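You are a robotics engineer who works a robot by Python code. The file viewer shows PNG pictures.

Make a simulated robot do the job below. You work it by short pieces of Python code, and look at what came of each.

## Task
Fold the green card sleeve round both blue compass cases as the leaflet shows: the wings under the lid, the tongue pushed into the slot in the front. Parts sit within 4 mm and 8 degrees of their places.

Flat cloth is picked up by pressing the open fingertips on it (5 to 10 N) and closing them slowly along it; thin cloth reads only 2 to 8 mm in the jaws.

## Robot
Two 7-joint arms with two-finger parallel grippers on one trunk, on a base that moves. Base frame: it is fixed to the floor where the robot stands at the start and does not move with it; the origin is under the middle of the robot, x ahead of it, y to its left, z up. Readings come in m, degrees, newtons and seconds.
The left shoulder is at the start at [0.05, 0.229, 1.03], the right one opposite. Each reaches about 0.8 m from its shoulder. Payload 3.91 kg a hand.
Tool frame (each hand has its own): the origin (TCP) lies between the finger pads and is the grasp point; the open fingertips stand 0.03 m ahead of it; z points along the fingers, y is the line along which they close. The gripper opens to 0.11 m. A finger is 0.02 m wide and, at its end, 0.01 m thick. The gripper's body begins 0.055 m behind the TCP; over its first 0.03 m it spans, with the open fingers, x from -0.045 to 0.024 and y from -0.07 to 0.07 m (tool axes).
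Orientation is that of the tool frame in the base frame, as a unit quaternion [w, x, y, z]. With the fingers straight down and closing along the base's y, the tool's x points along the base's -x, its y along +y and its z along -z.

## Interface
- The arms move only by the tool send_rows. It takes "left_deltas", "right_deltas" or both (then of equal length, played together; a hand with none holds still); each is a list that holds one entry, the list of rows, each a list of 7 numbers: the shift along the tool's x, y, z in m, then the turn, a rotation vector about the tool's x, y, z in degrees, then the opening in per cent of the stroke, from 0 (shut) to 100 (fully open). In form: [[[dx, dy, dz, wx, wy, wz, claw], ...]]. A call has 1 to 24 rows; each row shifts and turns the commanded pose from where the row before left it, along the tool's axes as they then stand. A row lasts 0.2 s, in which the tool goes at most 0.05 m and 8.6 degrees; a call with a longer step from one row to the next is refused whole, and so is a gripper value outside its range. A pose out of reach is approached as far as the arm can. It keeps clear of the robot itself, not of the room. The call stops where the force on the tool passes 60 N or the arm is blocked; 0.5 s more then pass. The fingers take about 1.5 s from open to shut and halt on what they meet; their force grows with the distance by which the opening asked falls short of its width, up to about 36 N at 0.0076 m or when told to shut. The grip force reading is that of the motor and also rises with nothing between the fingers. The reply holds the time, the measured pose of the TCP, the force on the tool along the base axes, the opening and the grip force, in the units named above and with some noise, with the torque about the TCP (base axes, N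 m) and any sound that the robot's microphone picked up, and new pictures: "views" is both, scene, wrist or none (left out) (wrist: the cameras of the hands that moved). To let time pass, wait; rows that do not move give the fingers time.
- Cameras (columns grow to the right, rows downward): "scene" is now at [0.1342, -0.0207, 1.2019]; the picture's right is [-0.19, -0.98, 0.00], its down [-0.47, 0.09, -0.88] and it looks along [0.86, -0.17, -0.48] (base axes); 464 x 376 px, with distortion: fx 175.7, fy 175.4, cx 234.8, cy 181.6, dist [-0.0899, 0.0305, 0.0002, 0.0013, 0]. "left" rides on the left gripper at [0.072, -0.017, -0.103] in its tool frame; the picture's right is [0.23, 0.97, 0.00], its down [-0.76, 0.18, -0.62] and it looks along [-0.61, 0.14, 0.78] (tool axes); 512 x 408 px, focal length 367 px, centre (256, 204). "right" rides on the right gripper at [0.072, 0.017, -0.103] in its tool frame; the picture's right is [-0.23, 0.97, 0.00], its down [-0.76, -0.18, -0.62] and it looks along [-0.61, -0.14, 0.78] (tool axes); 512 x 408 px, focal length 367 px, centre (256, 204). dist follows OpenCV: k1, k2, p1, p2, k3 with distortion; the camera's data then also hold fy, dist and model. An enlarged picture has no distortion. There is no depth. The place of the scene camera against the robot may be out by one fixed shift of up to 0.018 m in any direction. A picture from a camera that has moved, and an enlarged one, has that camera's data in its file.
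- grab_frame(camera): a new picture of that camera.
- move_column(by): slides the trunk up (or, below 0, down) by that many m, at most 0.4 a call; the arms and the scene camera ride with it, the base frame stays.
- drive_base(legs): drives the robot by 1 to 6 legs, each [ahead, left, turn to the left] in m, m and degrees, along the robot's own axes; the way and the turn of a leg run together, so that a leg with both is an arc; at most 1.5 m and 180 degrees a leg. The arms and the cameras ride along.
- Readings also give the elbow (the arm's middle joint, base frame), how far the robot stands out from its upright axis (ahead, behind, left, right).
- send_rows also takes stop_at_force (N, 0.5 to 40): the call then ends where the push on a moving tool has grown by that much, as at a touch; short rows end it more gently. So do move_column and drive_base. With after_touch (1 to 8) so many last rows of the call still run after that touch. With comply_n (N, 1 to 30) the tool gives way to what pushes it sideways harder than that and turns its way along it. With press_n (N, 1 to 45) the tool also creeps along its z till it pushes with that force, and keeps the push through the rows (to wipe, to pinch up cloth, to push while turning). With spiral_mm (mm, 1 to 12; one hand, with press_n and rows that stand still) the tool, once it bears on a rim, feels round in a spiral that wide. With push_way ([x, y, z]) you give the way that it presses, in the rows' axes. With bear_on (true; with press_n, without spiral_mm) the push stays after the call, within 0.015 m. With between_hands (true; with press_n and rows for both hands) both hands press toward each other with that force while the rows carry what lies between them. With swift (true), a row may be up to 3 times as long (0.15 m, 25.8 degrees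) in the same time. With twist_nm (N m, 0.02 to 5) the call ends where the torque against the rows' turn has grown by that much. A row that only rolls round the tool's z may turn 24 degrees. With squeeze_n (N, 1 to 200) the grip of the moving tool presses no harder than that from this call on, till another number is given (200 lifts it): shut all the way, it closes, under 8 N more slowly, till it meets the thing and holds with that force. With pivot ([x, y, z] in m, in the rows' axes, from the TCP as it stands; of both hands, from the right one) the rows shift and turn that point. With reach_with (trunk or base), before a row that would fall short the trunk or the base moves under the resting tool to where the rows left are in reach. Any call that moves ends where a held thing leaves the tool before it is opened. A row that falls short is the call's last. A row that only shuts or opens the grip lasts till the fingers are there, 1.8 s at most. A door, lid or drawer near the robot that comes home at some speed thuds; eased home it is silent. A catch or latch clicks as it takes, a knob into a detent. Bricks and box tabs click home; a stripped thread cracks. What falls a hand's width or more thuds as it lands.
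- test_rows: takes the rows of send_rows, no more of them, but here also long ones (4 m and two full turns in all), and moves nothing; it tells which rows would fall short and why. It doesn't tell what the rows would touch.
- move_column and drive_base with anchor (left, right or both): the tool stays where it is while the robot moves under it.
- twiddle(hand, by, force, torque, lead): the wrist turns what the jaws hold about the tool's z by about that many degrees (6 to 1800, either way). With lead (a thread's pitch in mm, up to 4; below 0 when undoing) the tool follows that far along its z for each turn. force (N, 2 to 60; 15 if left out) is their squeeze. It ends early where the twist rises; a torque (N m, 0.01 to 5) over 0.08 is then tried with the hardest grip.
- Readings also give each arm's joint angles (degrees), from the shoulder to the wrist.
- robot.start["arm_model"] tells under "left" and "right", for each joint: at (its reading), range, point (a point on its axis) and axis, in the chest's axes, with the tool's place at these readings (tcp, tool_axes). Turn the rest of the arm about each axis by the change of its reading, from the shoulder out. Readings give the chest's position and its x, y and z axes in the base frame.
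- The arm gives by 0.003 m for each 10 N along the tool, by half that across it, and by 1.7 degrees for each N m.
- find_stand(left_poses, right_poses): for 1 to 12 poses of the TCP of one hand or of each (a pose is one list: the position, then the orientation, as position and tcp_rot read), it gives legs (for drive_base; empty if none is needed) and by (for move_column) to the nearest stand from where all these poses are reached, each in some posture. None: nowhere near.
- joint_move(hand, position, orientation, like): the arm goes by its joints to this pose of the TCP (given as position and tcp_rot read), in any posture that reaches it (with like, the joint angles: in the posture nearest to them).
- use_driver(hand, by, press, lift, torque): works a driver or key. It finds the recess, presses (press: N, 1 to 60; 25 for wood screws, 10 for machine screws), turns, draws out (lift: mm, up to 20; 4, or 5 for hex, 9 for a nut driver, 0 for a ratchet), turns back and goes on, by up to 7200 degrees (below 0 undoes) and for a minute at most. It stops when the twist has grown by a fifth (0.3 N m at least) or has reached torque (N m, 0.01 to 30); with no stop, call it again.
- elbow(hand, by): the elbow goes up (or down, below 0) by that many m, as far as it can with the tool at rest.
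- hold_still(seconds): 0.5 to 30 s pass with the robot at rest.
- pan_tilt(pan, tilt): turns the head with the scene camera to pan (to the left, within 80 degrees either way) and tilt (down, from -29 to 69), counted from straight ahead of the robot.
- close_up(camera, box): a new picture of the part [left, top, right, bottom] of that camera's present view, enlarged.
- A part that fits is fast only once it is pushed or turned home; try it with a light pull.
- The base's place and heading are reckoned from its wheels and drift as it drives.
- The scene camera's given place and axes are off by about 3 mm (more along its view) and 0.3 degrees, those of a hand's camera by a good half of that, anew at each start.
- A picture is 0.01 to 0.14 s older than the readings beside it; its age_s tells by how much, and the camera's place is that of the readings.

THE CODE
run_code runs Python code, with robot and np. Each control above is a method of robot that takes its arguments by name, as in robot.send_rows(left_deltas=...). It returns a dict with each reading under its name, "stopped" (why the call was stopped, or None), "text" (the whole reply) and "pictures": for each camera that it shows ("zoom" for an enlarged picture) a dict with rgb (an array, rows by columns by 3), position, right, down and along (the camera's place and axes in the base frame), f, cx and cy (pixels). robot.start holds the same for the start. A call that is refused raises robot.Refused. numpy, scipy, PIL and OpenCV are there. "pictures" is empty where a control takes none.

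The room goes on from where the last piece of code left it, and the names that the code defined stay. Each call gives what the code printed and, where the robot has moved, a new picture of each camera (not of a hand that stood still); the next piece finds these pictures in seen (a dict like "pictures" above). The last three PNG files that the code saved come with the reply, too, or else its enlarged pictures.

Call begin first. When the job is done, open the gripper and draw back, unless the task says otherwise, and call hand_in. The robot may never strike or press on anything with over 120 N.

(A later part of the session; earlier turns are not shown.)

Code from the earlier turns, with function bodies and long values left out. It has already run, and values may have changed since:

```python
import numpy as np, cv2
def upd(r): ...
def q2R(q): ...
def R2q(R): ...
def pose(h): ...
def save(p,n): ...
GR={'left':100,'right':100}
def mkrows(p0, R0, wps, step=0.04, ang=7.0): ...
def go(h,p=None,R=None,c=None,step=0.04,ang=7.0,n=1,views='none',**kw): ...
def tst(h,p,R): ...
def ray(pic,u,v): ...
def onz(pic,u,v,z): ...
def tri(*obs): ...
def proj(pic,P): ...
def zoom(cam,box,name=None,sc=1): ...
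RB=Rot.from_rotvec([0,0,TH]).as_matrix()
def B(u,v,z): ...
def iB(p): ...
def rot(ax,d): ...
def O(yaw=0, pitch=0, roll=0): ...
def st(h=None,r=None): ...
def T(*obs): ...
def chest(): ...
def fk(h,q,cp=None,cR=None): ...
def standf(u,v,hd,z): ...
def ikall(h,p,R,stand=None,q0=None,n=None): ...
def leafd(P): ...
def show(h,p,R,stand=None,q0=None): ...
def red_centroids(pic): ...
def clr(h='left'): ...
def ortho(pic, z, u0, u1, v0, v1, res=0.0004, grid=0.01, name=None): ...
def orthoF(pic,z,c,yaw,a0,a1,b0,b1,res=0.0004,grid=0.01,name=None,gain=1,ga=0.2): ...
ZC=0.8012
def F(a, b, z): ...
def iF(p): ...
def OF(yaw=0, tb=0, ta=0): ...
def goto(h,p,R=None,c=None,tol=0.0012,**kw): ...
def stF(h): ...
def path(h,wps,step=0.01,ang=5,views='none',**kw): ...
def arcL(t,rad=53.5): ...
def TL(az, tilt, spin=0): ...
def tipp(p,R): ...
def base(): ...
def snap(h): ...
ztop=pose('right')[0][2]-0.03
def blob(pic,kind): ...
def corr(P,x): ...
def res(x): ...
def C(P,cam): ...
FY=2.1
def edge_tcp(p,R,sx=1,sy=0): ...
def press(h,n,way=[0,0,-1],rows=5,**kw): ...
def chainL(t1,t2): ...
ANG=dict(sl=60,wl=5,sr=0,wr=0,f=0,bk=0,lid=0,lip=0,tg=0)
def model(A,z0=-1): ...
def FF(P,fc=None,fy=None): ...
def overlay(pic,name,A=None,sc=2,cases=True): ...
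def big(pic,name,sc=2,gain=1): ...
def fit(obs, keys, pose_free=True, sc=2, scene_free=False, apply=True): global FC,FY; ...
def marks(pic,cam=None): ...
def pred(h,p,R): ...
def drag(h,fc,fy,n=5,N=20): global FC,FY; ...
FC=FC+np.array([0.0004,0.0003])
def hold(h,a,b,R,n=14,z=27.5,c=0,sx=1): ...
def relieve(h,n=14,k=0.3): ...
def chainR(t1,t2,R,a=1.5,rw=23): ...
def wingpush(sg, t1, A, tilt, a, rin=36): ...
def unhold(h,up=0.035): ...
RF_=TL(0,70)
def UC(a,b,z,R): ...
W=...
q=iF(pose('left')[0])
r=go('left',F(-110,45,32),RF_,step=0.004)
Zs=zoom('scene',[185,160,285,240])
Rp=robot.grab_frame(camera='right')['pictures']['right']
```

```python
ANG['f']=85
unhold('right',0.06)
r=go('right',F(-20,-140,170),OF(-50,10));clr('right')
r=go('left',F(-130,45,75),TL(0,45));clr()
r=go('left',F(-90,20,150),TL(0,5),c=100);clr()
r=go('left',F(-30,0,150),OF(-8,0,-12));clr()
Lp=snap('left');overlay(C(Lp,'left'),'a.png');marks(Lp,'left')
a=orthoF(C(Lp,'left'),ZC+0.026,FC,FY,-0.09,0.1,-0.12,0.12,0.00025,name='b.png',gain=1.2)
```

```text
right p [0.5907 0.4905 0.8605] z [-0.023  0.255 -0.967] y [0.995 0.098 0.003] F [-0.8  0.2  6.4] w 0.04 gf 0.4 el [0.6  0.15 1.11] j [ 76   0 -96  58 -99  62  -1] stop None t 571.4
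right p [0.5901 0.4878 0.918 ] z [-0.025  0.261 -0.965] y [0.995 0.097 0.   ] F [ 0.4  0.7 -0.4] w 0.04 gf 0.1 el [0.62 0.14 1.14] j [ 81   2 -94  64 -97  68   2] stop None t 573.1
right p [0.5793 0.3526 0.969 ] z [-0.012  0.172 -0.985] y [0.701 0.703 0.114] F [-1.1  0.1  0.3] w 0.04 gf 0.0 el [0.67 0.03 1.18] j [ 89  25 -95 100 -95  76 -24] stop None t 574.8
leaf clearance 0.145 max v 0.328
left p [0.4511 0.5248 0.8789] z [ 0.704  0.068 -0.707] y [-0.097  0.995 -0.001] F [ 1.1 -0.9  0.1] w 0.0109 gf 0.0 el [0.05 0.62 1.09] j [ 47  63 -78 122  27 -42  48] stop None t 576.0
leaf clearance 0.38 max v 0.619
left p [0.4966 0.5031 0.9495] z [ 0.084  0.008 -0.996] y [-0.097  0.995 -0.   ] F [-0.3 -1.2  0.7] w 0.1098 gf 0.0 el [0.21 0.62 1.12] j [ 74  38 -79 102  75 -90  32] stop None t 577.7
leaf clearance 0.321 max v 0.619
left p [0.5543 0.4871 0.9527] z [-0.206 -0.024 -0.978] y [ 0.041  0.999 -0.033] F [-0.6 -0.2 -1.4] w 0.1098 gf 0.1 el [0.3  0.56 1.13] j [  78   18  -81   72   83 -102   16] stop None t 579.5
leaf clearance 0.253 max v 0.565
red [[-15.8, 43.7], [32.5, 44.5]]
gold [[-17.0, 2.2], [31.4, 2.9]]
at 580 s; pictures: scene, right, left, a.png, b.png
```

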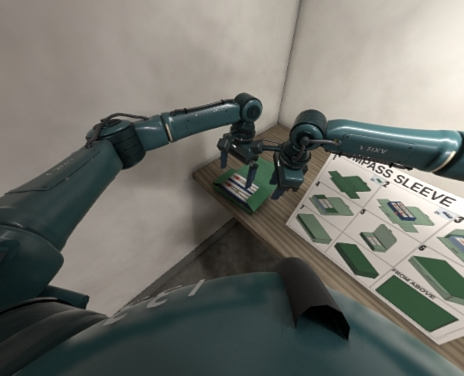

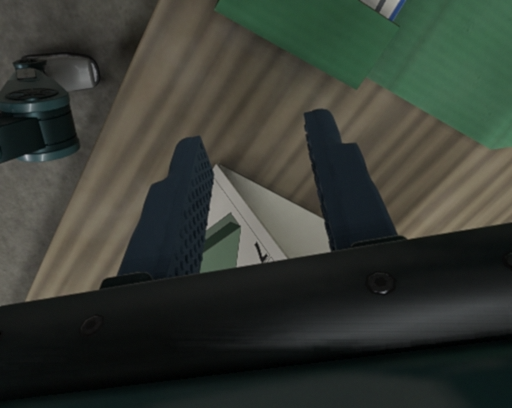

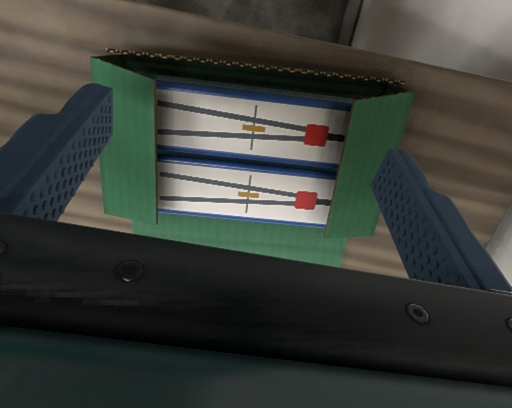

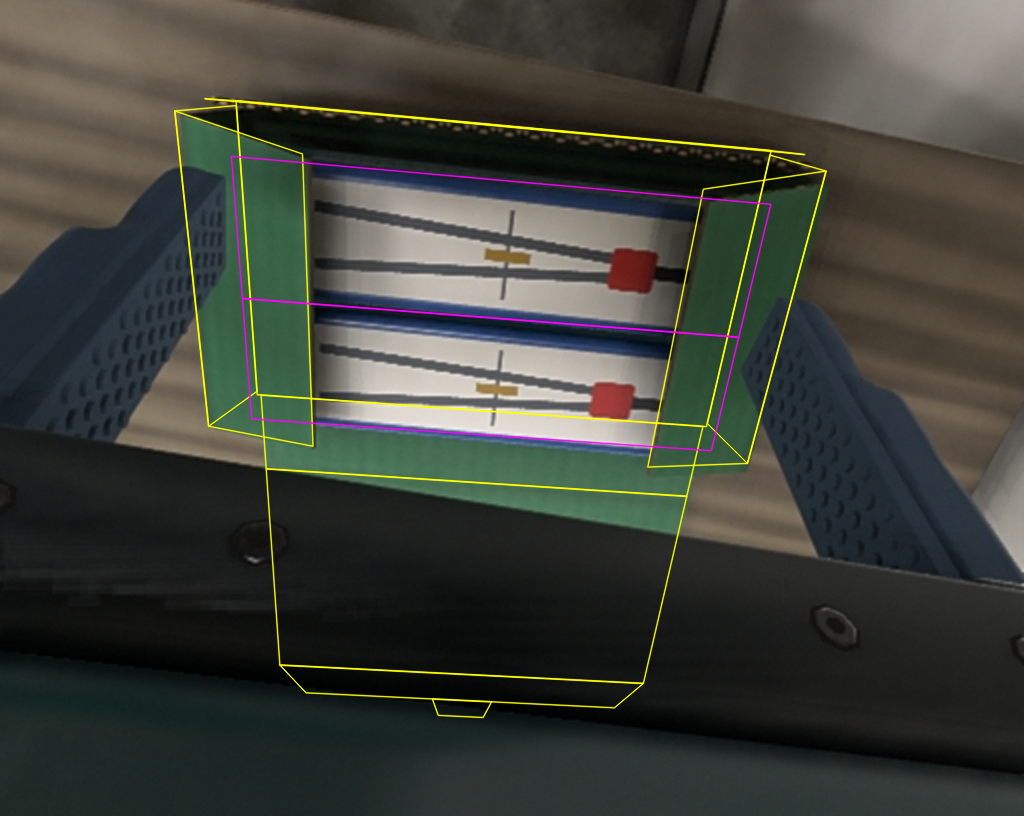

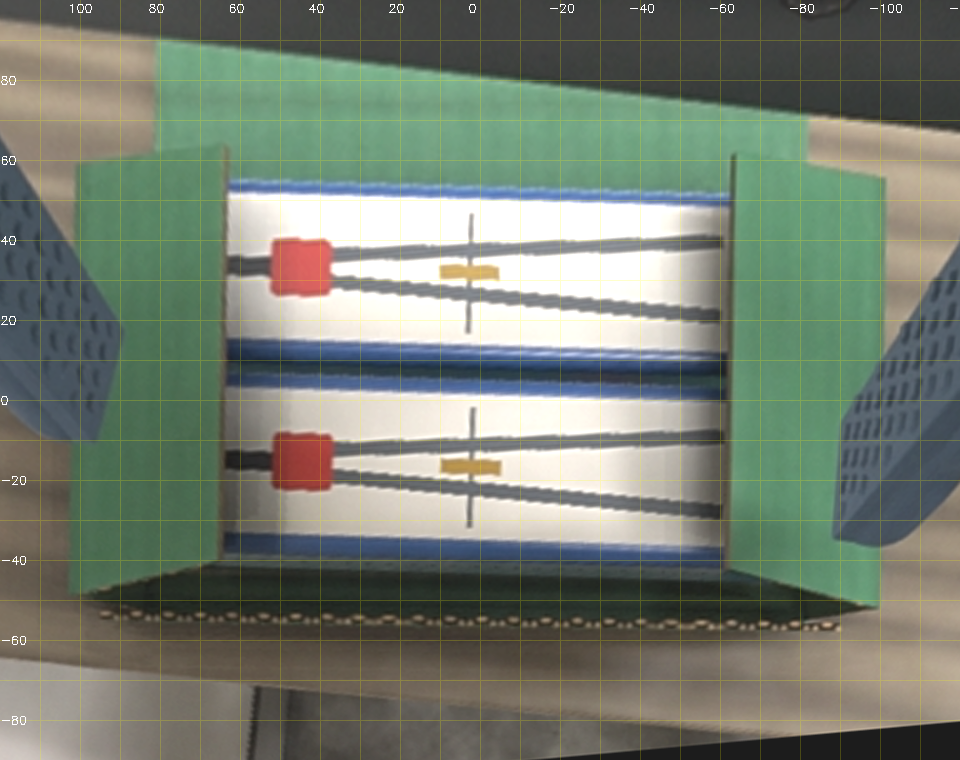

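```python
Zs=zoom('scene',[185,160,285,240])
fit([(Lp,'left','wingR',0,181,115),(Lp,'left','wingR',1,311,160),(Lp,'left','wingR',2,315,449),(Lp,'left','wingR',3,211,426),(Lp,'left','wingL',0,826,184),(Lp,'left','wingL',1,704,200),(Lp,'left','wingL',2,649,475),(Lp,'left','wingL',3,747,472),(Lp,'left','front',1,210,101),(Lp,'left','front',2,806,165)],['sl','wl','sr','wr','f'])
marks(Lp,'left')
r=go('left',c=0)
Rn=OF(0)
r=go('left',F(72,0,110),Rn);clr()
r=go('left',F(72,0,40),Rn,step=0.01,stop_at_force=3,views='wrist');stF('left')
P1=C(snap('left'),'left');marks(P1);overlay(P1,'a.png');
```

```text
FC [588.1 492.3] FY 4.88 {'sl': 76.7, 'wl': 80.1, 'sr': 75.9, 'wr': 79.9, 'f': 84.2} res mm [ 0.1 -0.1 -0.2 -0.1  0.2  0.1 -0.4  0.9  0.5 -0.3  0.7  0.  -0.6 -0.2
 -0.6 -0.2 -0.   0.   0.2  0. ]
red [[-18.6, 42.8], [29.7, 44.3]]
gold [[-19.2, 1.3], [29.2, 2.6]]
left p [0.5543 0.4871 0.9526] z [-0.206 -0.024 -0.978] y [ 0.041  0.999 -0.033] F [-0.3  0.8 -0.4] w 0.0 gf 26.1 el [0.3  0.56 1.14] j [  78   18  -81   72   83 -102   16] stop None t 581.8
left p [0.6614 0.4993 0.9099] z [-0.005  0.005 -1.   ] y [-0.089  0.996  0.005] F [-0.   0.4 -0.6] w 0.0 gf 26.0 el [0.36 0.5  1.12] j [ 77   1 -80  39  74 -86   8] stop None t 583.1
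leaf clearance 0.218 max v 0.509
left p [0.6597 0.4972 0.8409] z [ 0.004  0.001 -1.   ] y [-0.089  0.996  0.   ] F [-0.3 -0.2 -0.3] w 0.0 gf 26.2 el [0.37 0.47 1.09] j [ 71  -4 -81  29  72 -78   3] stop None t 586.2
left F-frame [71.8 -1.3 39.7] z [ 0.004  0.    -1.   ] y [-0.004  1.     0.   ] force [-0.4 -0.2 -0.3] w 0.0 gf 26.2 None []
red [[28.7, 43.1]]
gold [[28.5, 1.3]]
at 587 s; pictures: scene, left, a.png
```

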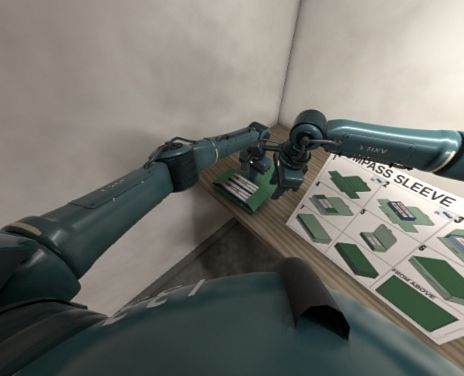

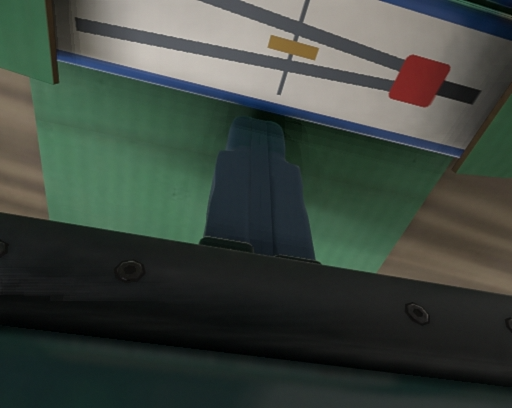

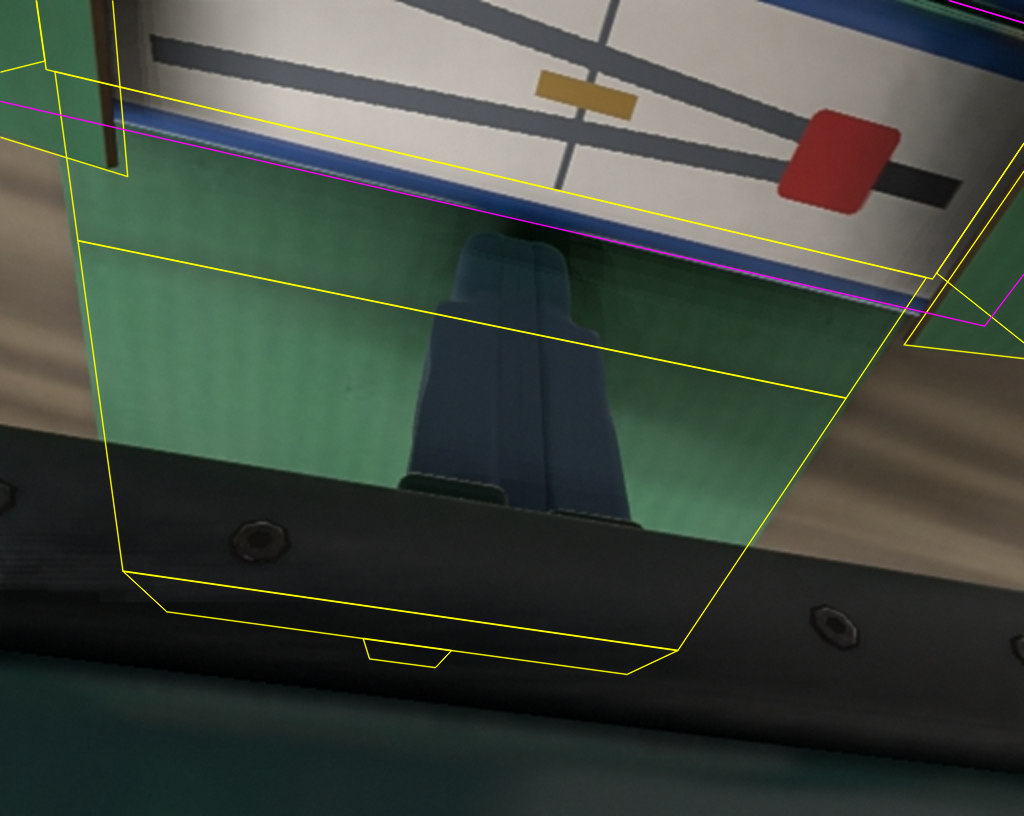

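```python
for a in [63,61.5,60.3]:
    r=go('left',F(a,0,40),Rn,step=0.001,stop_at_force=3);stF('left')
    P1=C(snap('left'),'left');marks(P1)
    g=iF(onz(P1,*blob(P1,'gold')[0],ztop))
    if g[0]<27.3: break
r=go('left',F(70,0,45),Rn,step=0.003)
r=go('left',F(60,0,120),Rn,step=0.02)
r=go('left',F(-30,0,150),OF(-8,0,-12),c=100);clr()
Lp=snap('left');overlay(C(Lp,'left'),'a.png');marks(Lp,'left')
```

```text
left p [0.6508 0.4986 0.8411] z [ 0.005  0.003 -1.   ] y [-0.081  0.997  0.003] F [-0.3 -0.1 -0.6] w 0.0 gf 26.3 el [0.36 0.48 1.09] j [ 70   0 -81  36  71 -79   6] stop None t 588.7
left F-frame [63.1  0.9 39.9] z [ 0.006  0.003 -1.   ] y [0.004 1.    0.003] force [-0.3 -0.1 -0.6] w 0.0 gf 26.3 None []
red [[28.1, 42.8]]
gold [[27.8, 0.9]]
left p [0.6488 0.4975 0.842 ] z [-0.003 -0.005 -1.   ] y [-0.089  0.996 -0.004] F [0.5 0.4 0.1] w 0.0 gf 26.1 el [0.36 0.48 1.09] j [ 70   0 -81  36  71 -80   6] stop None t 589.9
left F-frame [60.9  0.  40.8] z [-0.003 -0.004 -1.   ] y [-0.004  1.    -0.004] force [0.5 0.3 0.1] w 0.0 gf 26.1 None []
red [[28.8, 43.0]]
gold [[28.6, 1.2]]
left p [0.6474 0.4968 0.8407] z [ 0.004  0.001 -1.   ] y [-0.083  0.997  0.   ] F [0.7 0.4 0.3] w 0.0 gf 25.9 el [0.35 0.49 1.09] j [ 70   1 -81  38  71 -80   7] stop None t 591.3
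left F-frame [59.5 -0.5 39.5] z [ 0.004  0.    -1.   ] y [0.002 1.    0.   ] force [0.8 0.3 0.3] w 0.0 gf 25.9 None []
red [[27.4, 42.6]]
gold [[27.6, 0.9]]
left p [0.6583 0.499  0.8467] z [ 0.002 -0.002 -1.   ] y [-0.083  0.997 -0.002] F [ 0.6 -0.8  0. ] w 0.0 gf 26.0 el [0.36 0.48 1.1 ] j [ 71  -2 -80  32  71 -79   4] stop None t 593.1
left p [0.6478 0.4967 0.9215] z [-0.007  0.005 -1.   ] y [-0.089  0.996  0.005] F [ 0.1  0.7 -0.7] w 0.0 gf 25.9 el [0.35 0.51 1.12] j [ 77   5 -78  48  73 -90  12] stop None t 594.3
left p [0.561  0.4891 0.95  ] z [-0.206 -0.02  -0.978] y [ 0.055  0.998 -0.032] F [-0.6 -0.2 -0.7] w 0.0786 gf 1.4 el [0.31 0.56 1.12] j [  77   17  -78   70   80 -105   14] stop None t 595.4
leaf clearance 0.251 max v 0.559
red [[-20.0, 40.7], [26.3, 42.4]]
gold [[-20.5, -0.4], [26.1, 0.4]]
at 596 s; pictures: scene, left, a.png
```

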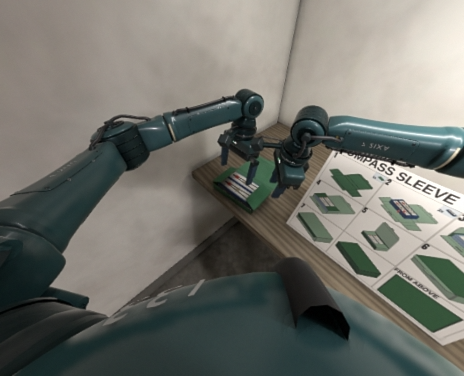

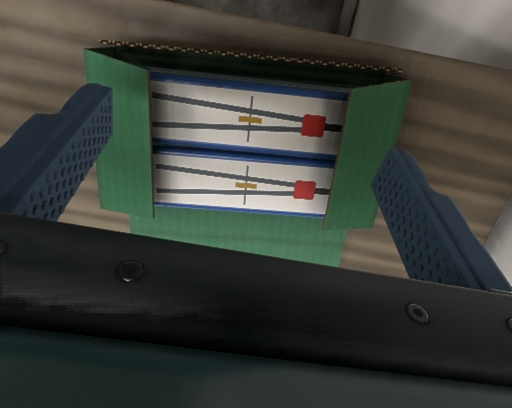

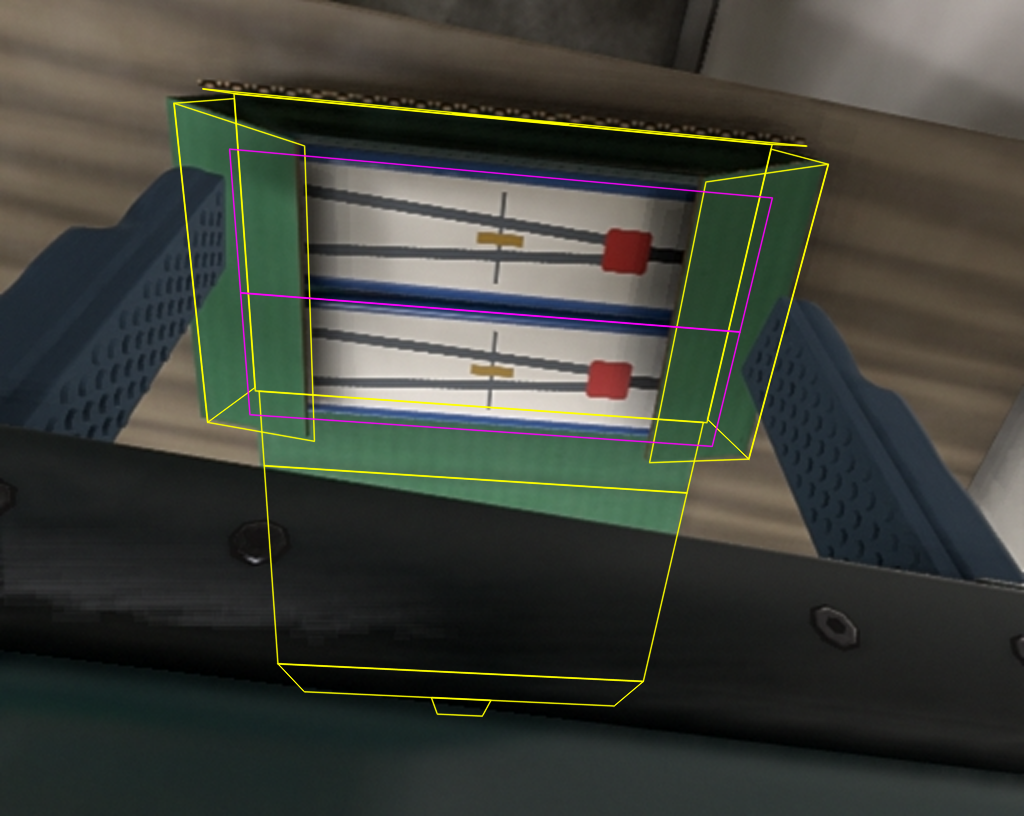

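```python
FC=FC+np.array([-0.0007,-0.0008])
RT=TL(0,15);RH=TL(60,45)
poses={'Ltongue':('left',edge_tcp(F(221,0,-2),RT),RT),
'Lup':('left',edge_tcp(F(34,0,164),TL(0,40)),TL(0,40)),
'Lbehind':('left',edge_tcp(F(125,0,110),TL(0,0)),TL(0,0)),
'Rhold':('right',edge_tcp(F(-19,-10,27.5),RH),RH),
'Rlid':('right',F(-25,0,65),OF(-90,15)),
'Lfront':('left',F(-110,0,25),TL(0,70)),
'Lview':('left',F(-30,0,150),OF(-8,0,-12)),
}
for s in [(0.25,0.10,20,1.16),(0.26,0.10,20,1.19),(0.25,0.12,25,1.15),(0.27,0.09,15,1.17)]:
    stn=standf(*s);print(s)
    for k,(h,p,R) in poses.items():
        o=ikall(h,p,R,stn,q0=[70,30,-100,60,80,-60,0] if h=='left' else [70,20,-100,80,-120,60,0])
        m=[x for x in o if x[0]==-100]
        print('  ',k,len(o),'maxelv',round(max([iB(x[2][3])[1] for x in o],default=0),3),'leaf',round(min([leafd(x[2]) for x in o],default=0),2),m[0][1].round().astype(int) if m else None)
```

```text
(0.25, 0.1, 20, 1.16)
   Ltongue 9 maxelv 0.501 leaf 0.2 [  79   17 -100   40   91  -59    9]
   Lup 9 maxelv 0.642 leaf 0.29 [  95   71 -100  127   58  -56   51]
   Lbehind 8 maxelv 0.561 leaf 0.21 [  92   31 -100   66   95  -83   20]
   Rhold 4 maxelv 0.124 leaf 0.11 [  68  -11 -100   80 -151   56 -115]
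   Rlid 0 maxelv 0 leaf 0 None
   Lfront 9 maxelv 0.639 leaf 0.33 [  34   80 -100  126  -64  -51  126]
   Lview 7 maxelv 0.623 leaf 0.25 [  94   53 -100  103   98  -93   26]
(0.26, 0.1, 20, 1.19)
   Ltongue 9 maxelv 0.503 leaf 0.2 [  76   18 -100   40   90  -56    9]
   Lup 9 maxelv 0.643 leaf 0.29 [  89   72 -100  128   52  -54   54]
   Lbehind 9 maxelv 0.566 leaf 0.21 [  89   33 -100   69   93  -80   21]
   Rhold 3 maxelv 0.094 leaf 0.12 [  62  -11 -100   77 -156   55 -115]
   Rlid 0 maxelv 0 leaf 0 None
   Lfront 9 maxelv 0.637 leaf 0.33 [  30   77 -100  121  -69  -53  129]
   Lview 7 maxelv 0.625 leaf 0.25 [  90   54 -100  105   95  -90   27]
(0.25, 0.12, 25, 1.15)
   Ltongue 9 maxelv 0.487 leaf 0.2 [  79    6 -100   30   93  -60    6]
   Lup 9 maxelv 0.656 leaf 0.29 [  97   60 -100  125   59  -58   55]
   Lbehind 8 maxelv 0.559 leaf 0.21 [  93   21 -100   61   97  -84   19]
   Rhold 4 maxelv 0.147 leaf 0.08 [  70   -2 -100   91 -153   60 -109]
   Rlid 5 maxelv 0.161 leaf 0.12 [  82  -16 -100   61  -95   65    8]
   Lfront 9 maxelv 0.656 leaf 0.33 [  38   75 -100  128  -57  -48  117]
   Lview 6 maxelv 0.63 leaf 0.25 [  96   43 -100  100  100  -93   28]
(0.27, 0.09, 15, 1.17)
   Ltongue 9 maxelv 0.537 leaf 0.21 [  78   32 -100   57   86  -57   17]
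   Lup 9 maxelv 0.633 leaf 0.29 [  93   84 -100  133   56  -55   49]
   Lbehind 8 maxelv 0.581 leaf 0.21 [  92   44 -100   78   93  -82   24]
   Rhold 3 maxelv 0.085 leaf 0.13 [  64  -19 -100   73 -152   54 -119]
   Rlid 0 maxelv 0 leaf 0 None
   Lfront 9 maxelv 0.631 leaf 0.33 [  25   85 -100  125  -73  -58  134]
   Lview 7 maxelv 0.626 leaf 0.25 [  93   65 -100  111   96  -93   27]
at 596 s; pictures: none, as the robot has not moved
```

```python
r=go('right',B(0.50,0.33,1.05),O(10),c=0);clr('right')
r=go('left',B(0.54,0.53,1.02),O(10));clr()
r=upd(robot.drive_base(legs=[[0,0,-11]]));print(r['stopped']);b,hd=base()
d=rot('z',-hd)@np.array([0.25-b[0],0.11-b[1],0])
r=upd(robot.drive_base(legs=[[float(d[0]),float(d[1]),0]]));print(r['stopped']);base()
r=upd(robot.move_column(by=-0.025));base();st()
r=go('left',F(10,0,160),OF(-8,0,-5));clr()
Lp=snap('left');overlay(C(Lp,'left'),'a.png');marks(Lp,'left')
r=upd(robot.pan_tilt(pan=22,tilt=45))
```

```text
right p [0.5005 0.3305 1.0505] z [ 0.  0. -1.] y [-0.175  0.985  0.   ] F [-0.8  0.4  0.4] w 0.0002 gf 27.5 el [0.65 0.07 1.23] j [ 98  17 -88 106 -81  92 -66] stop None t 598.0
leaf clearance 0.192 max v 0.329
left p [0.5374 0.53   1.0192] z [ 0.002 -0.001 -1.   ] y [-0.173  0.985 -0.002] F [-0.1  0.5  0. ] w 0.1101 gf 0.0 el [0.26 0.6  1.14] j [  80   29  -70   85   80 -104   28] stop None t 599.2
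leaf clearance 0.329 max v 0.601
None
base [0.194 0.117] 24.1 chest z 1.1854 out [0.566, 0.295, 0.435, 0.35]
None
base [0.254 0.109] 24.4 chest z 1.184 out [0.566, 0.295, 0.435, 0.35]
base [0.254 0.109] 24.4 chest z 1.1602 out [0.565, 0.295, 0.435, 0.35]
left p [0.6648 0.4518 0.9935] z [ 0.    -0.002 -1.   ] y [ 0.018  1.    -0.002] F [ 0.6 -0.5  0.2] w 0.1101 gf 0.2 el [0.4  0.58 1.12] j [  80   29  -70   85   80 -104   28] stop None t 602.7
right p [0.5904 0.2618 1.0272] z [-0.002  0.002 -1.   ] y [0.02  1.    0.002] F [ 0.2 -0.2 -0.4] w 0.0002 gf 28.3 el [ 0.69 -0.02  1.2 ] j [ 98  17 -88 106 -81  92 -65] stop None t 602.7
left p [0.597  0.4924 0.9618] z [-0.088 -0.008 -0.996] y [ 0.055  0.998 -0.013] F [-0.1 -1.1  0.7] w 0.1101 gf 0.0 el [0.34 0.61 1.11] j [  77   42  -73   96   84 -103   24] stop None t 603.7
leaf clearance 0.245 max v 0.612
red [[-19.7, 41.1], [27.0, 43.7]]
gold [[27.0, 2.2], [-19.9, 0.9]]
at 605 s; pictures: scene, right, left, a.png
```

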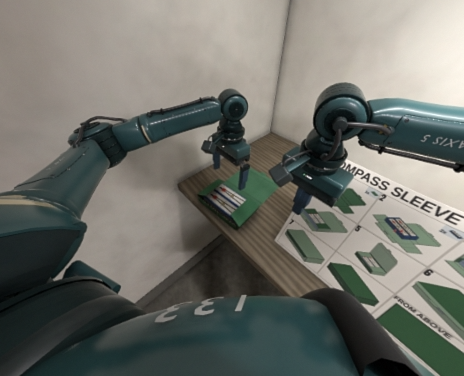

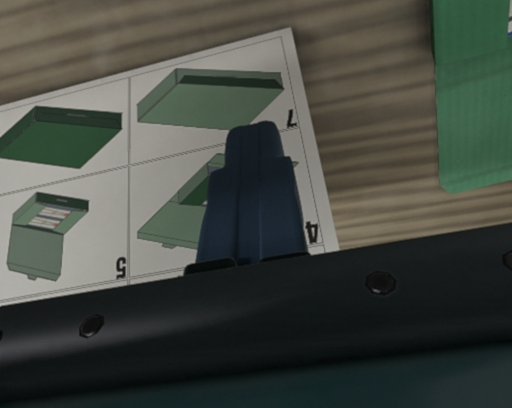

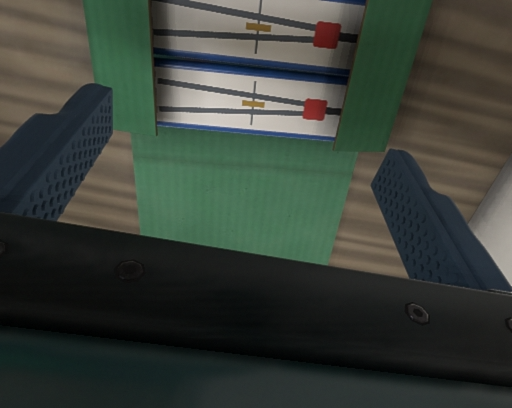

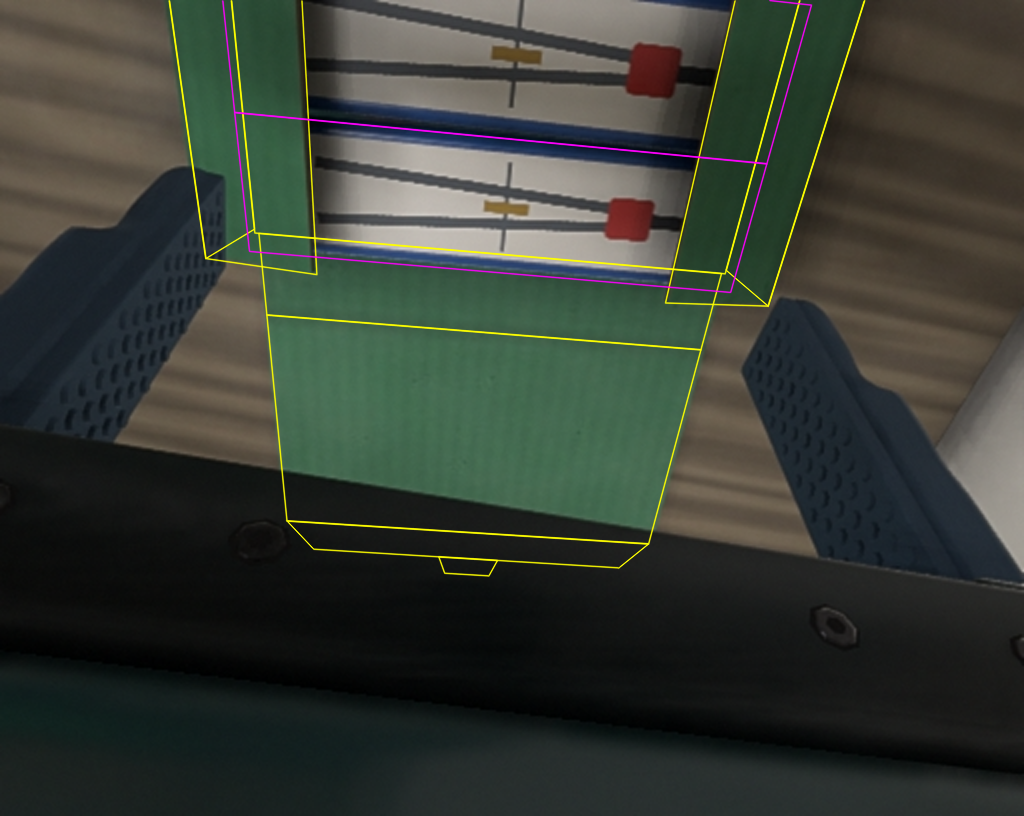

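```python
RT=TL(0,12)
r=go('left',edge_tcp(F(200,0,110),RT),RT,c=45);clr()
RH=TL(48,48)
pred('right',edge_tcp(F(-19,-10,27.5),RH),RH)
r=go('right',B(0.54,0.37,0.97),TL(30,20));clr('right')
r=go('right',edge_tcp(F(-30,-40,85),RH),RH);clr('right')
r=hold('right',-19,-10,RH,n=12);relieve('right',12)
r=go('left',edge_tcp(F(221,0,25),RT),RT,step=0.02,stop_at_force=5);clr()
Lp=snap('left');overlay(C(Lp,'left'),'a.png')
orthoF(C(Lp,'left'),ZC,FC,FY,0.18,0.26,-0.06,0.06,0.00015,name='b.png',gain=1.5);
```

```text
left p [0.7913 0.5106 0.9429] z [ 0.207  0.024 -0.978] y [-0.088  0.996  0.005] F [-0.1 -0.6  0.2] w 0.0494 gf 0.0 el [0.45 0.52 1.12] j [ 81  15 -75  48  72 -82  12] stop None t 606.9
leaf clearance 0.218 max v 0.53
pred [(-115, [0.62, 0.12, 1.1], 0.13, 85), (-100, [0.62, 0.09, 1.03], 0.1, 85)]
right p [0.5416 0.3703 0.9719] z [ 0.28   0.196 -0.94 ] y [-0.575  0.818 -0.001] F [ 0.  -0.3 -0.3] w 0.0002 gf 28.1 el [0.65 0.09 1.19] j [  97   -4  -97  100 -104   82  -85] stop None t 608.5
leaf clearance 0.163 max v 0.344
right p [0.5525 0.4351 0.9104] z [ 0.451  0.591 -0.669] y [-0.796  0.605 -0.003] F [-0.4 -0.7  0. ] w 0.0002 gf 28.5 el [0.64 0.11 1.16] j [  92  -10 -114   99 -145   67  -77] stop None t 609.8
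leaf clearance 0.148 max v 0.356
right p [0.5596 0.4684 0.8863] z [ 0.446  0.593 -0.67 ] y [-0.797  0.604  0.004] F [-0.5 -0.2  0.6] w 0.0002 gf 28.4 el [0.62 0.13 1.14] j [  88  -14 -116   88 -145   62  -80] stop None t 610.9
leaf clearance 0.149 max v 0.39
right p [0.5584 0.4668 0.8638] z [ 0.453  0.59  -0.669] y [-0.796  0.605 -0.005] F [-0.2 -0.4 -0.8] w 0.0002 gf 27.7 el [0.62 0.13 1.13] j [  86  -15 -118   86 -148   62  -78] stop None t 612.3
right p [0.56   0.4669 0.8553] z [ 0.453  0.589 -0.669] y [-0.795  0.607 -0.004] F [-0.1  0.3  0.8] w 0.0002 gf 28.1 el [0.62 0.13 1.12] j [  85  -15 -119   85 -148   61  -78] stop stopped in row 11 (right hand): the force on the tool changed by as much as was asked; the commanded pose now lies on the row's line, as far along as the tool got t 615.0
right F-frame [-29.5 -22.1  53.7] z [ 0.507  0.556 -0.658] y [-0.741  0.671 -0.004] force [-0.7  0.4 12.3] w 0.0002 gf 28.4 None []
f [-0.2 -0.  11.7]
right F-frame [-29.6 -20.5  54.3] z [ 0.506  0.558 -0.658] y [-0.742  0.671 -0.003] force [ 0.4  1.1 13.5] w 0.0002 gf 27.7 None []
left p [0.8119 0.5108 0.8592] z [ 0.204  0.017 -0.979] y [-0.087  0.996 -0.001] F [0.6 0.  0.1] w 0.0494 gf 0.0 el [0.48 0.47 1.09] j [ 76   4 -74  24  71 -71   0] stop None t 622.0
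leaf clearance 0.213 max v 0.509
at 623 s; pictures: scene, right, left, a.png, b.png
```

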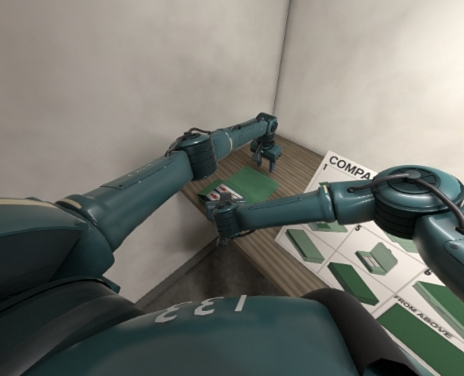

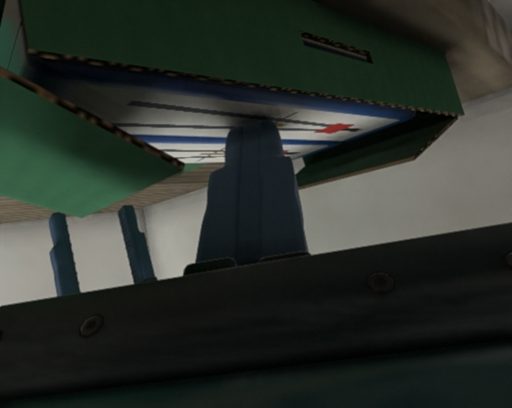

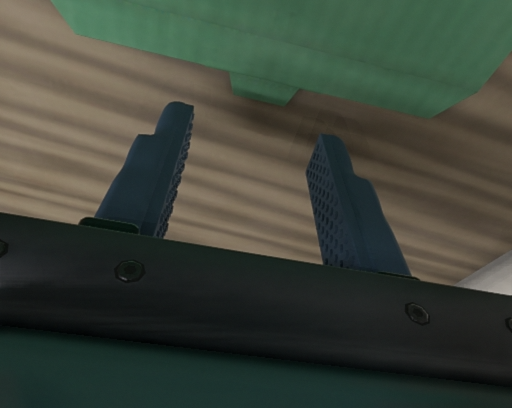

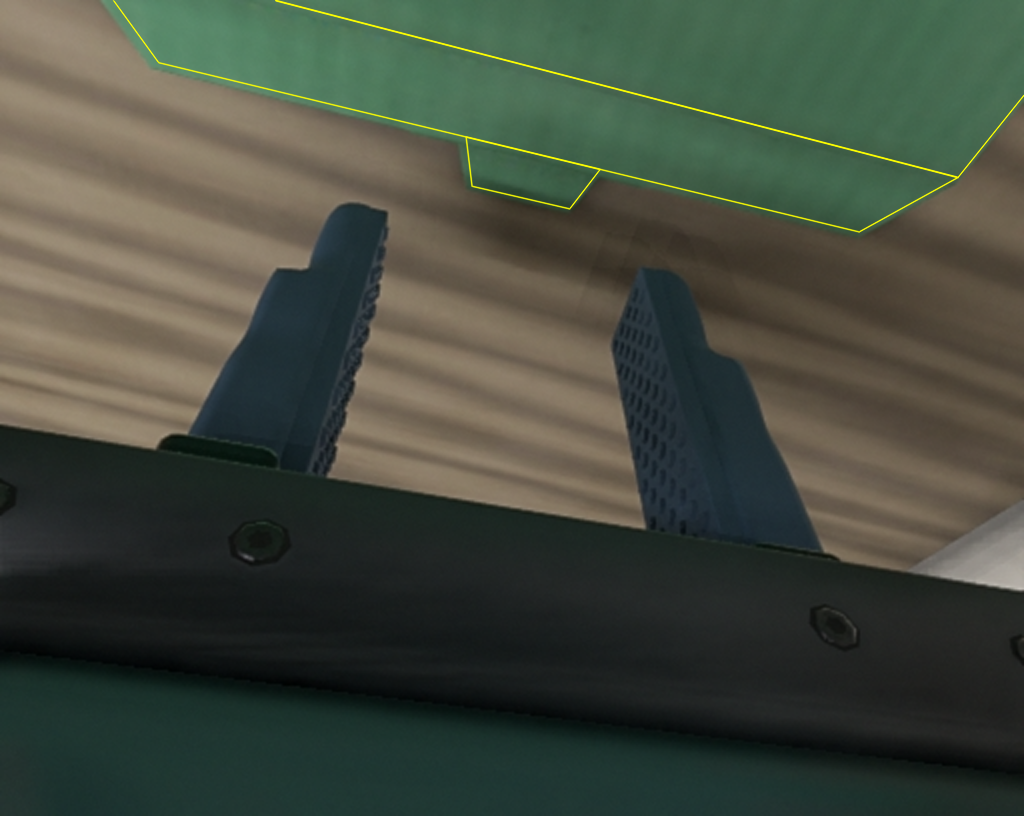

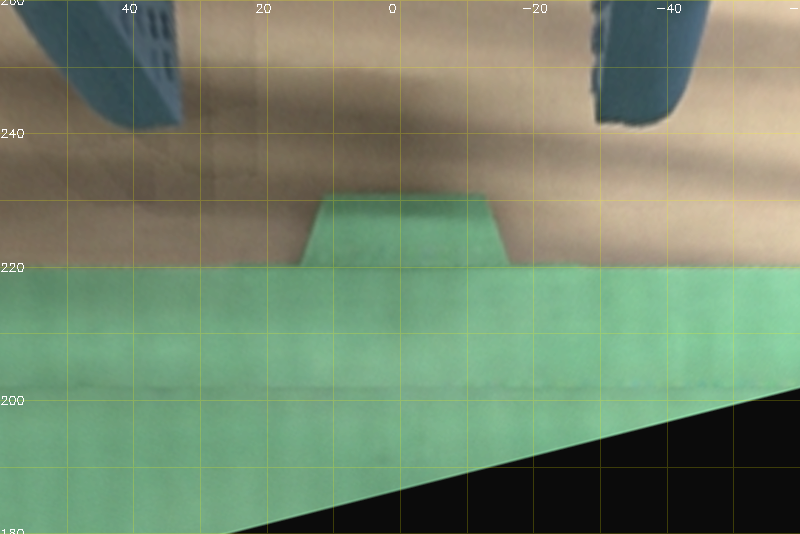

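```python
Zt=zoom('left',[215,45,320,130]);big(Zt,'a.png',2,1.4)
```

```text
at 623 s; pictures: a.png
```

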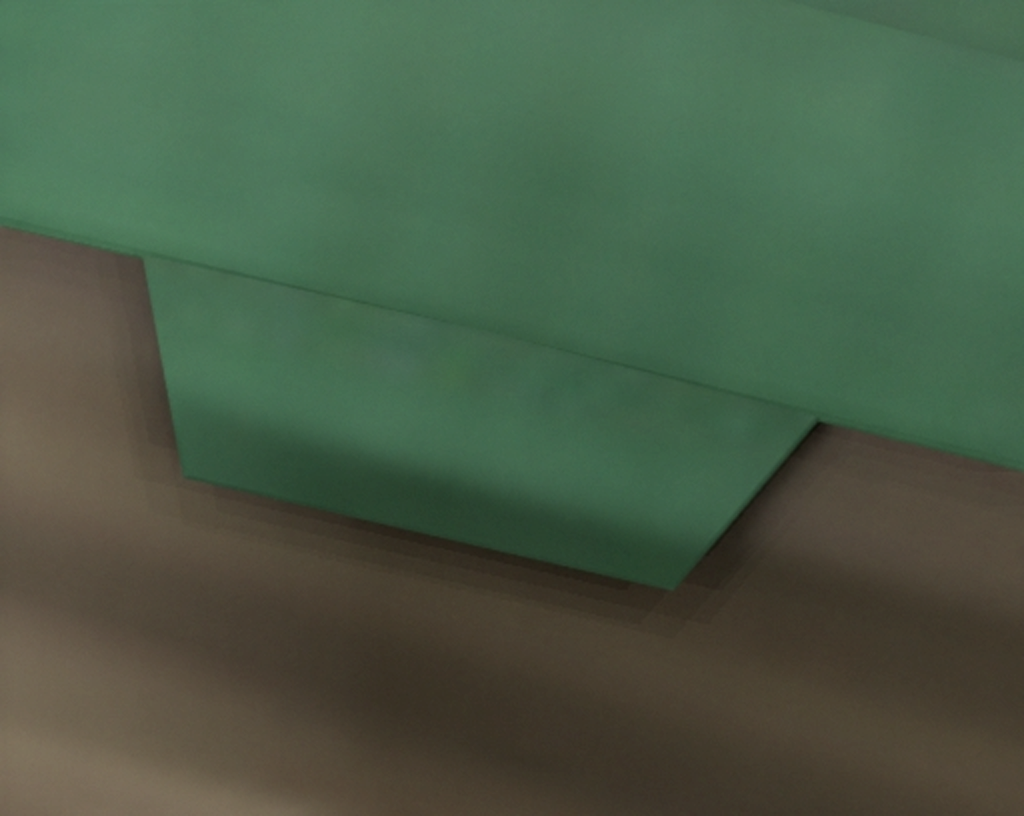

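```python
r=go('left',edge_tcp(F(222.5,-0.7,5),RT),RT,step=0.005,stop_at_force=3);stF('left')
r=go('left',edge_tcp(F(222.5,-0.7,-5),RT),RT,step=0.0008,stop_at_force=3);stF('left')
def tipc(h,sx=1):
    p,R=pose(h);return iF(p+R[:,2]*0.03+R[:,0]*0.01*sx)
print(tipc('left'))
save(snap('left'),'a.png')
R=pose('left')[1]
r=upd(robot.send_rows(left_deltas=[[[0,0,0,0,0,0,45]]*3+[[0,0,0,0,0,0,15]]*12],press_n=3,push_way=[float(x) for x in R.T@np.array([0,0,-1.])],squeeze_n=8,views='wrist'));GR['left']=15;stF('left');print(tipc('left'))
```

```text
left p [0.8108 0.5111 0.8353] z [ 0.204  0.017 -0.979] y [-0.087  0.996 -0.001] F [-0.1 -0.7 -0.5] w 0.0494 gf 0.1 el [0.49 0.44 1.08] j [ 75  -2 -73  13  71 -67  -6] stop None t 624.6
left F-frame [224.3   0.5  34.1] z [ 0.205 -0.    -0.979] y [-0.002  1.    -0.001] force [-0.1 -0.7 -0.5] w 0.0494 gf 0.1 None []
left p [0.8128 0.5101 0.8311] z [ 0.207  0.019 -0.978] y [-0.082  0.997  0.002] F [-0.9 -0.3  0.9] w 0.0493 gf 0.1 el [0.49 0.42 1.08] j [ 75  -4 -72   8  71 -66  -9] stop stopped in row 8 (left hand): the force on the tool changed by as much as was asked; the commanded pose now lies on the row's line, as far along as the tool got t 626.7
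left F-frame [226.2  -0.6  29.9] z [ 0.208  0.001 -0.978] y [0.003 1.    0.002] force [-1.  -0.2  0.9] w 0.0493 gf 0.1 stopped in row 8 (left hand): the force on the tool changed by as much as was asked; the commanded pose now lies on the row's line, as far along as the tool got []
[222.66011665  -0.56759196  -1.52440068]
left F-frame [227.    1.3  31.8] z [ 0.217 -0.002 -0.976] y [ 0.008  1.    -0.   ] force [1.4 0.2 2.5] w 0.0282 gf 7.1 None []
[223.77468981   1.33354655   0.34646116]
at 632 s; pictures: scene, left, a.png
```

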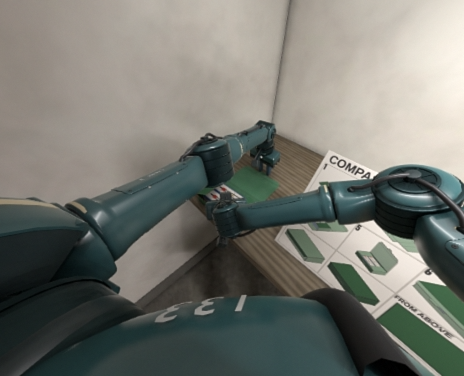

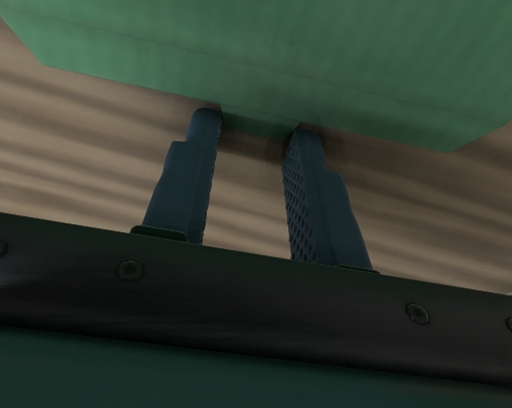

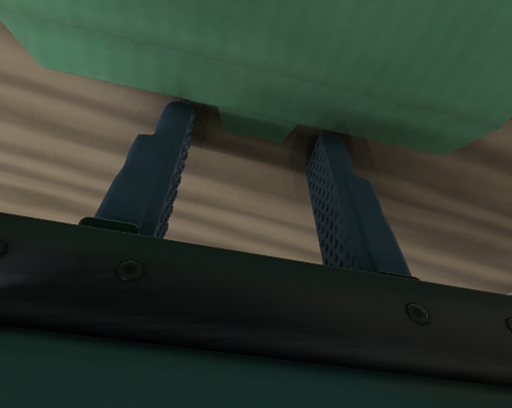

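```python
t0=tipc('left');R0=t0[0]-54.5;print(R0)
def lidarc(t,tilt,dr=2.0):
    rr=R0-dr*min(1,t/20);R=TL(0,tilt);tr=np.radians(t)
    return edge_tcp(F(54.5+rr*np.cos(tr),0,t0[2]+rr*np.sin(tr)),R),R
r=path('left',[lidarc(t,12+t*0.1) for t in list(np.arange(1,6,1))+list(np.arange(7,36,2))],step=0.007,views='wrist');clr()
r=upd(robot.hold_still(seconds=0.6));stF('left')
Zs=zoom('scene',[185,130,305,230]);ANG['bk']=30;ANG['lid']=6;overlay(C(Zs,'scene'),'b.png');
```

```text
169.27468981091653
left F-frame [215.9  -0.9  78.9] z [ 0.227 -0.002 -0.974] y [-0.002  1.    -0.002] force [ 0.4 -0.3  0.5] w 0.0171 gf 0.0 stopped in row 13 (left hand): the held thing left the tool; the commanded pose is now the measured one []
leaf clearance 0.216 max v 0.515
left F-frame [215.7  -0.7  78.9] z [ 0.228  0.    -0.974] y [-0.002  1.    -0.   ] force [ 0.2 -0.5 -0.1] w 0.0171 gf 0.1 None []
at 636 s; pictures: scene, left, b.png
```

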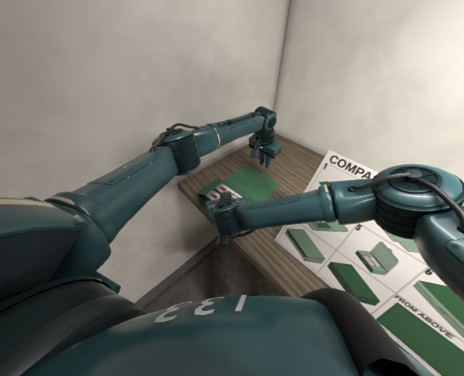

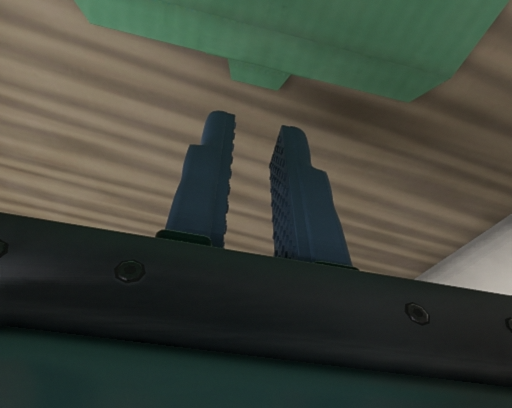

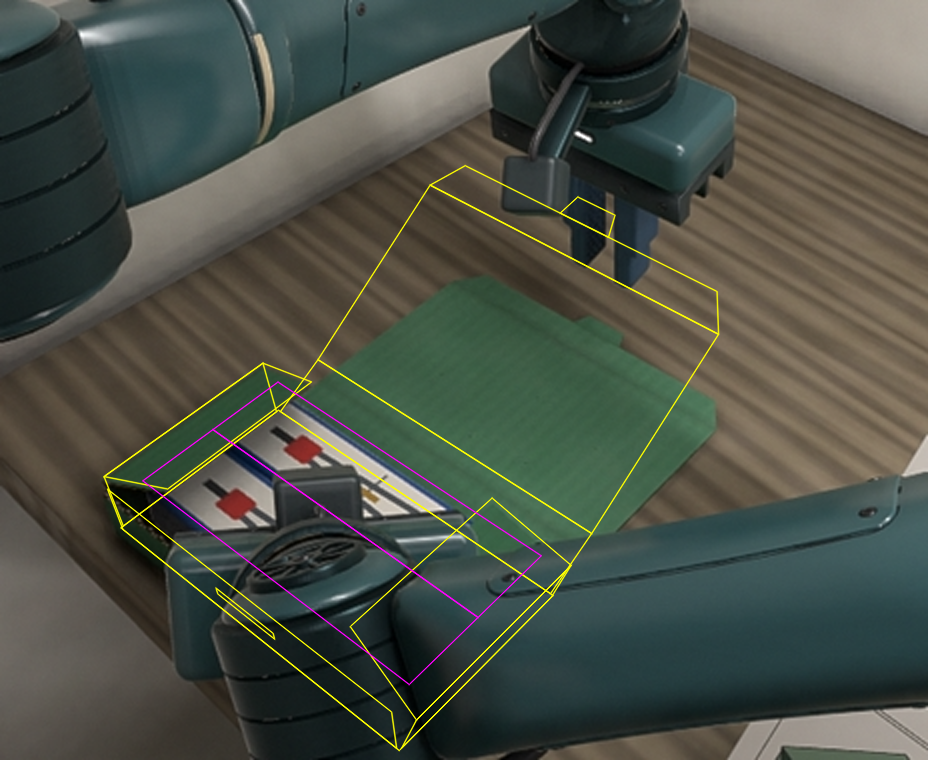

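```python
ANG['bk']=0;ANG['lid']=0
Lp=snap('left');overlay(C(Lp,'left'),'a.png');overlay(C(Zs,'scene'),'b.png');
```

```text
at 636 s; pictures: scene, a.png, b.png
```

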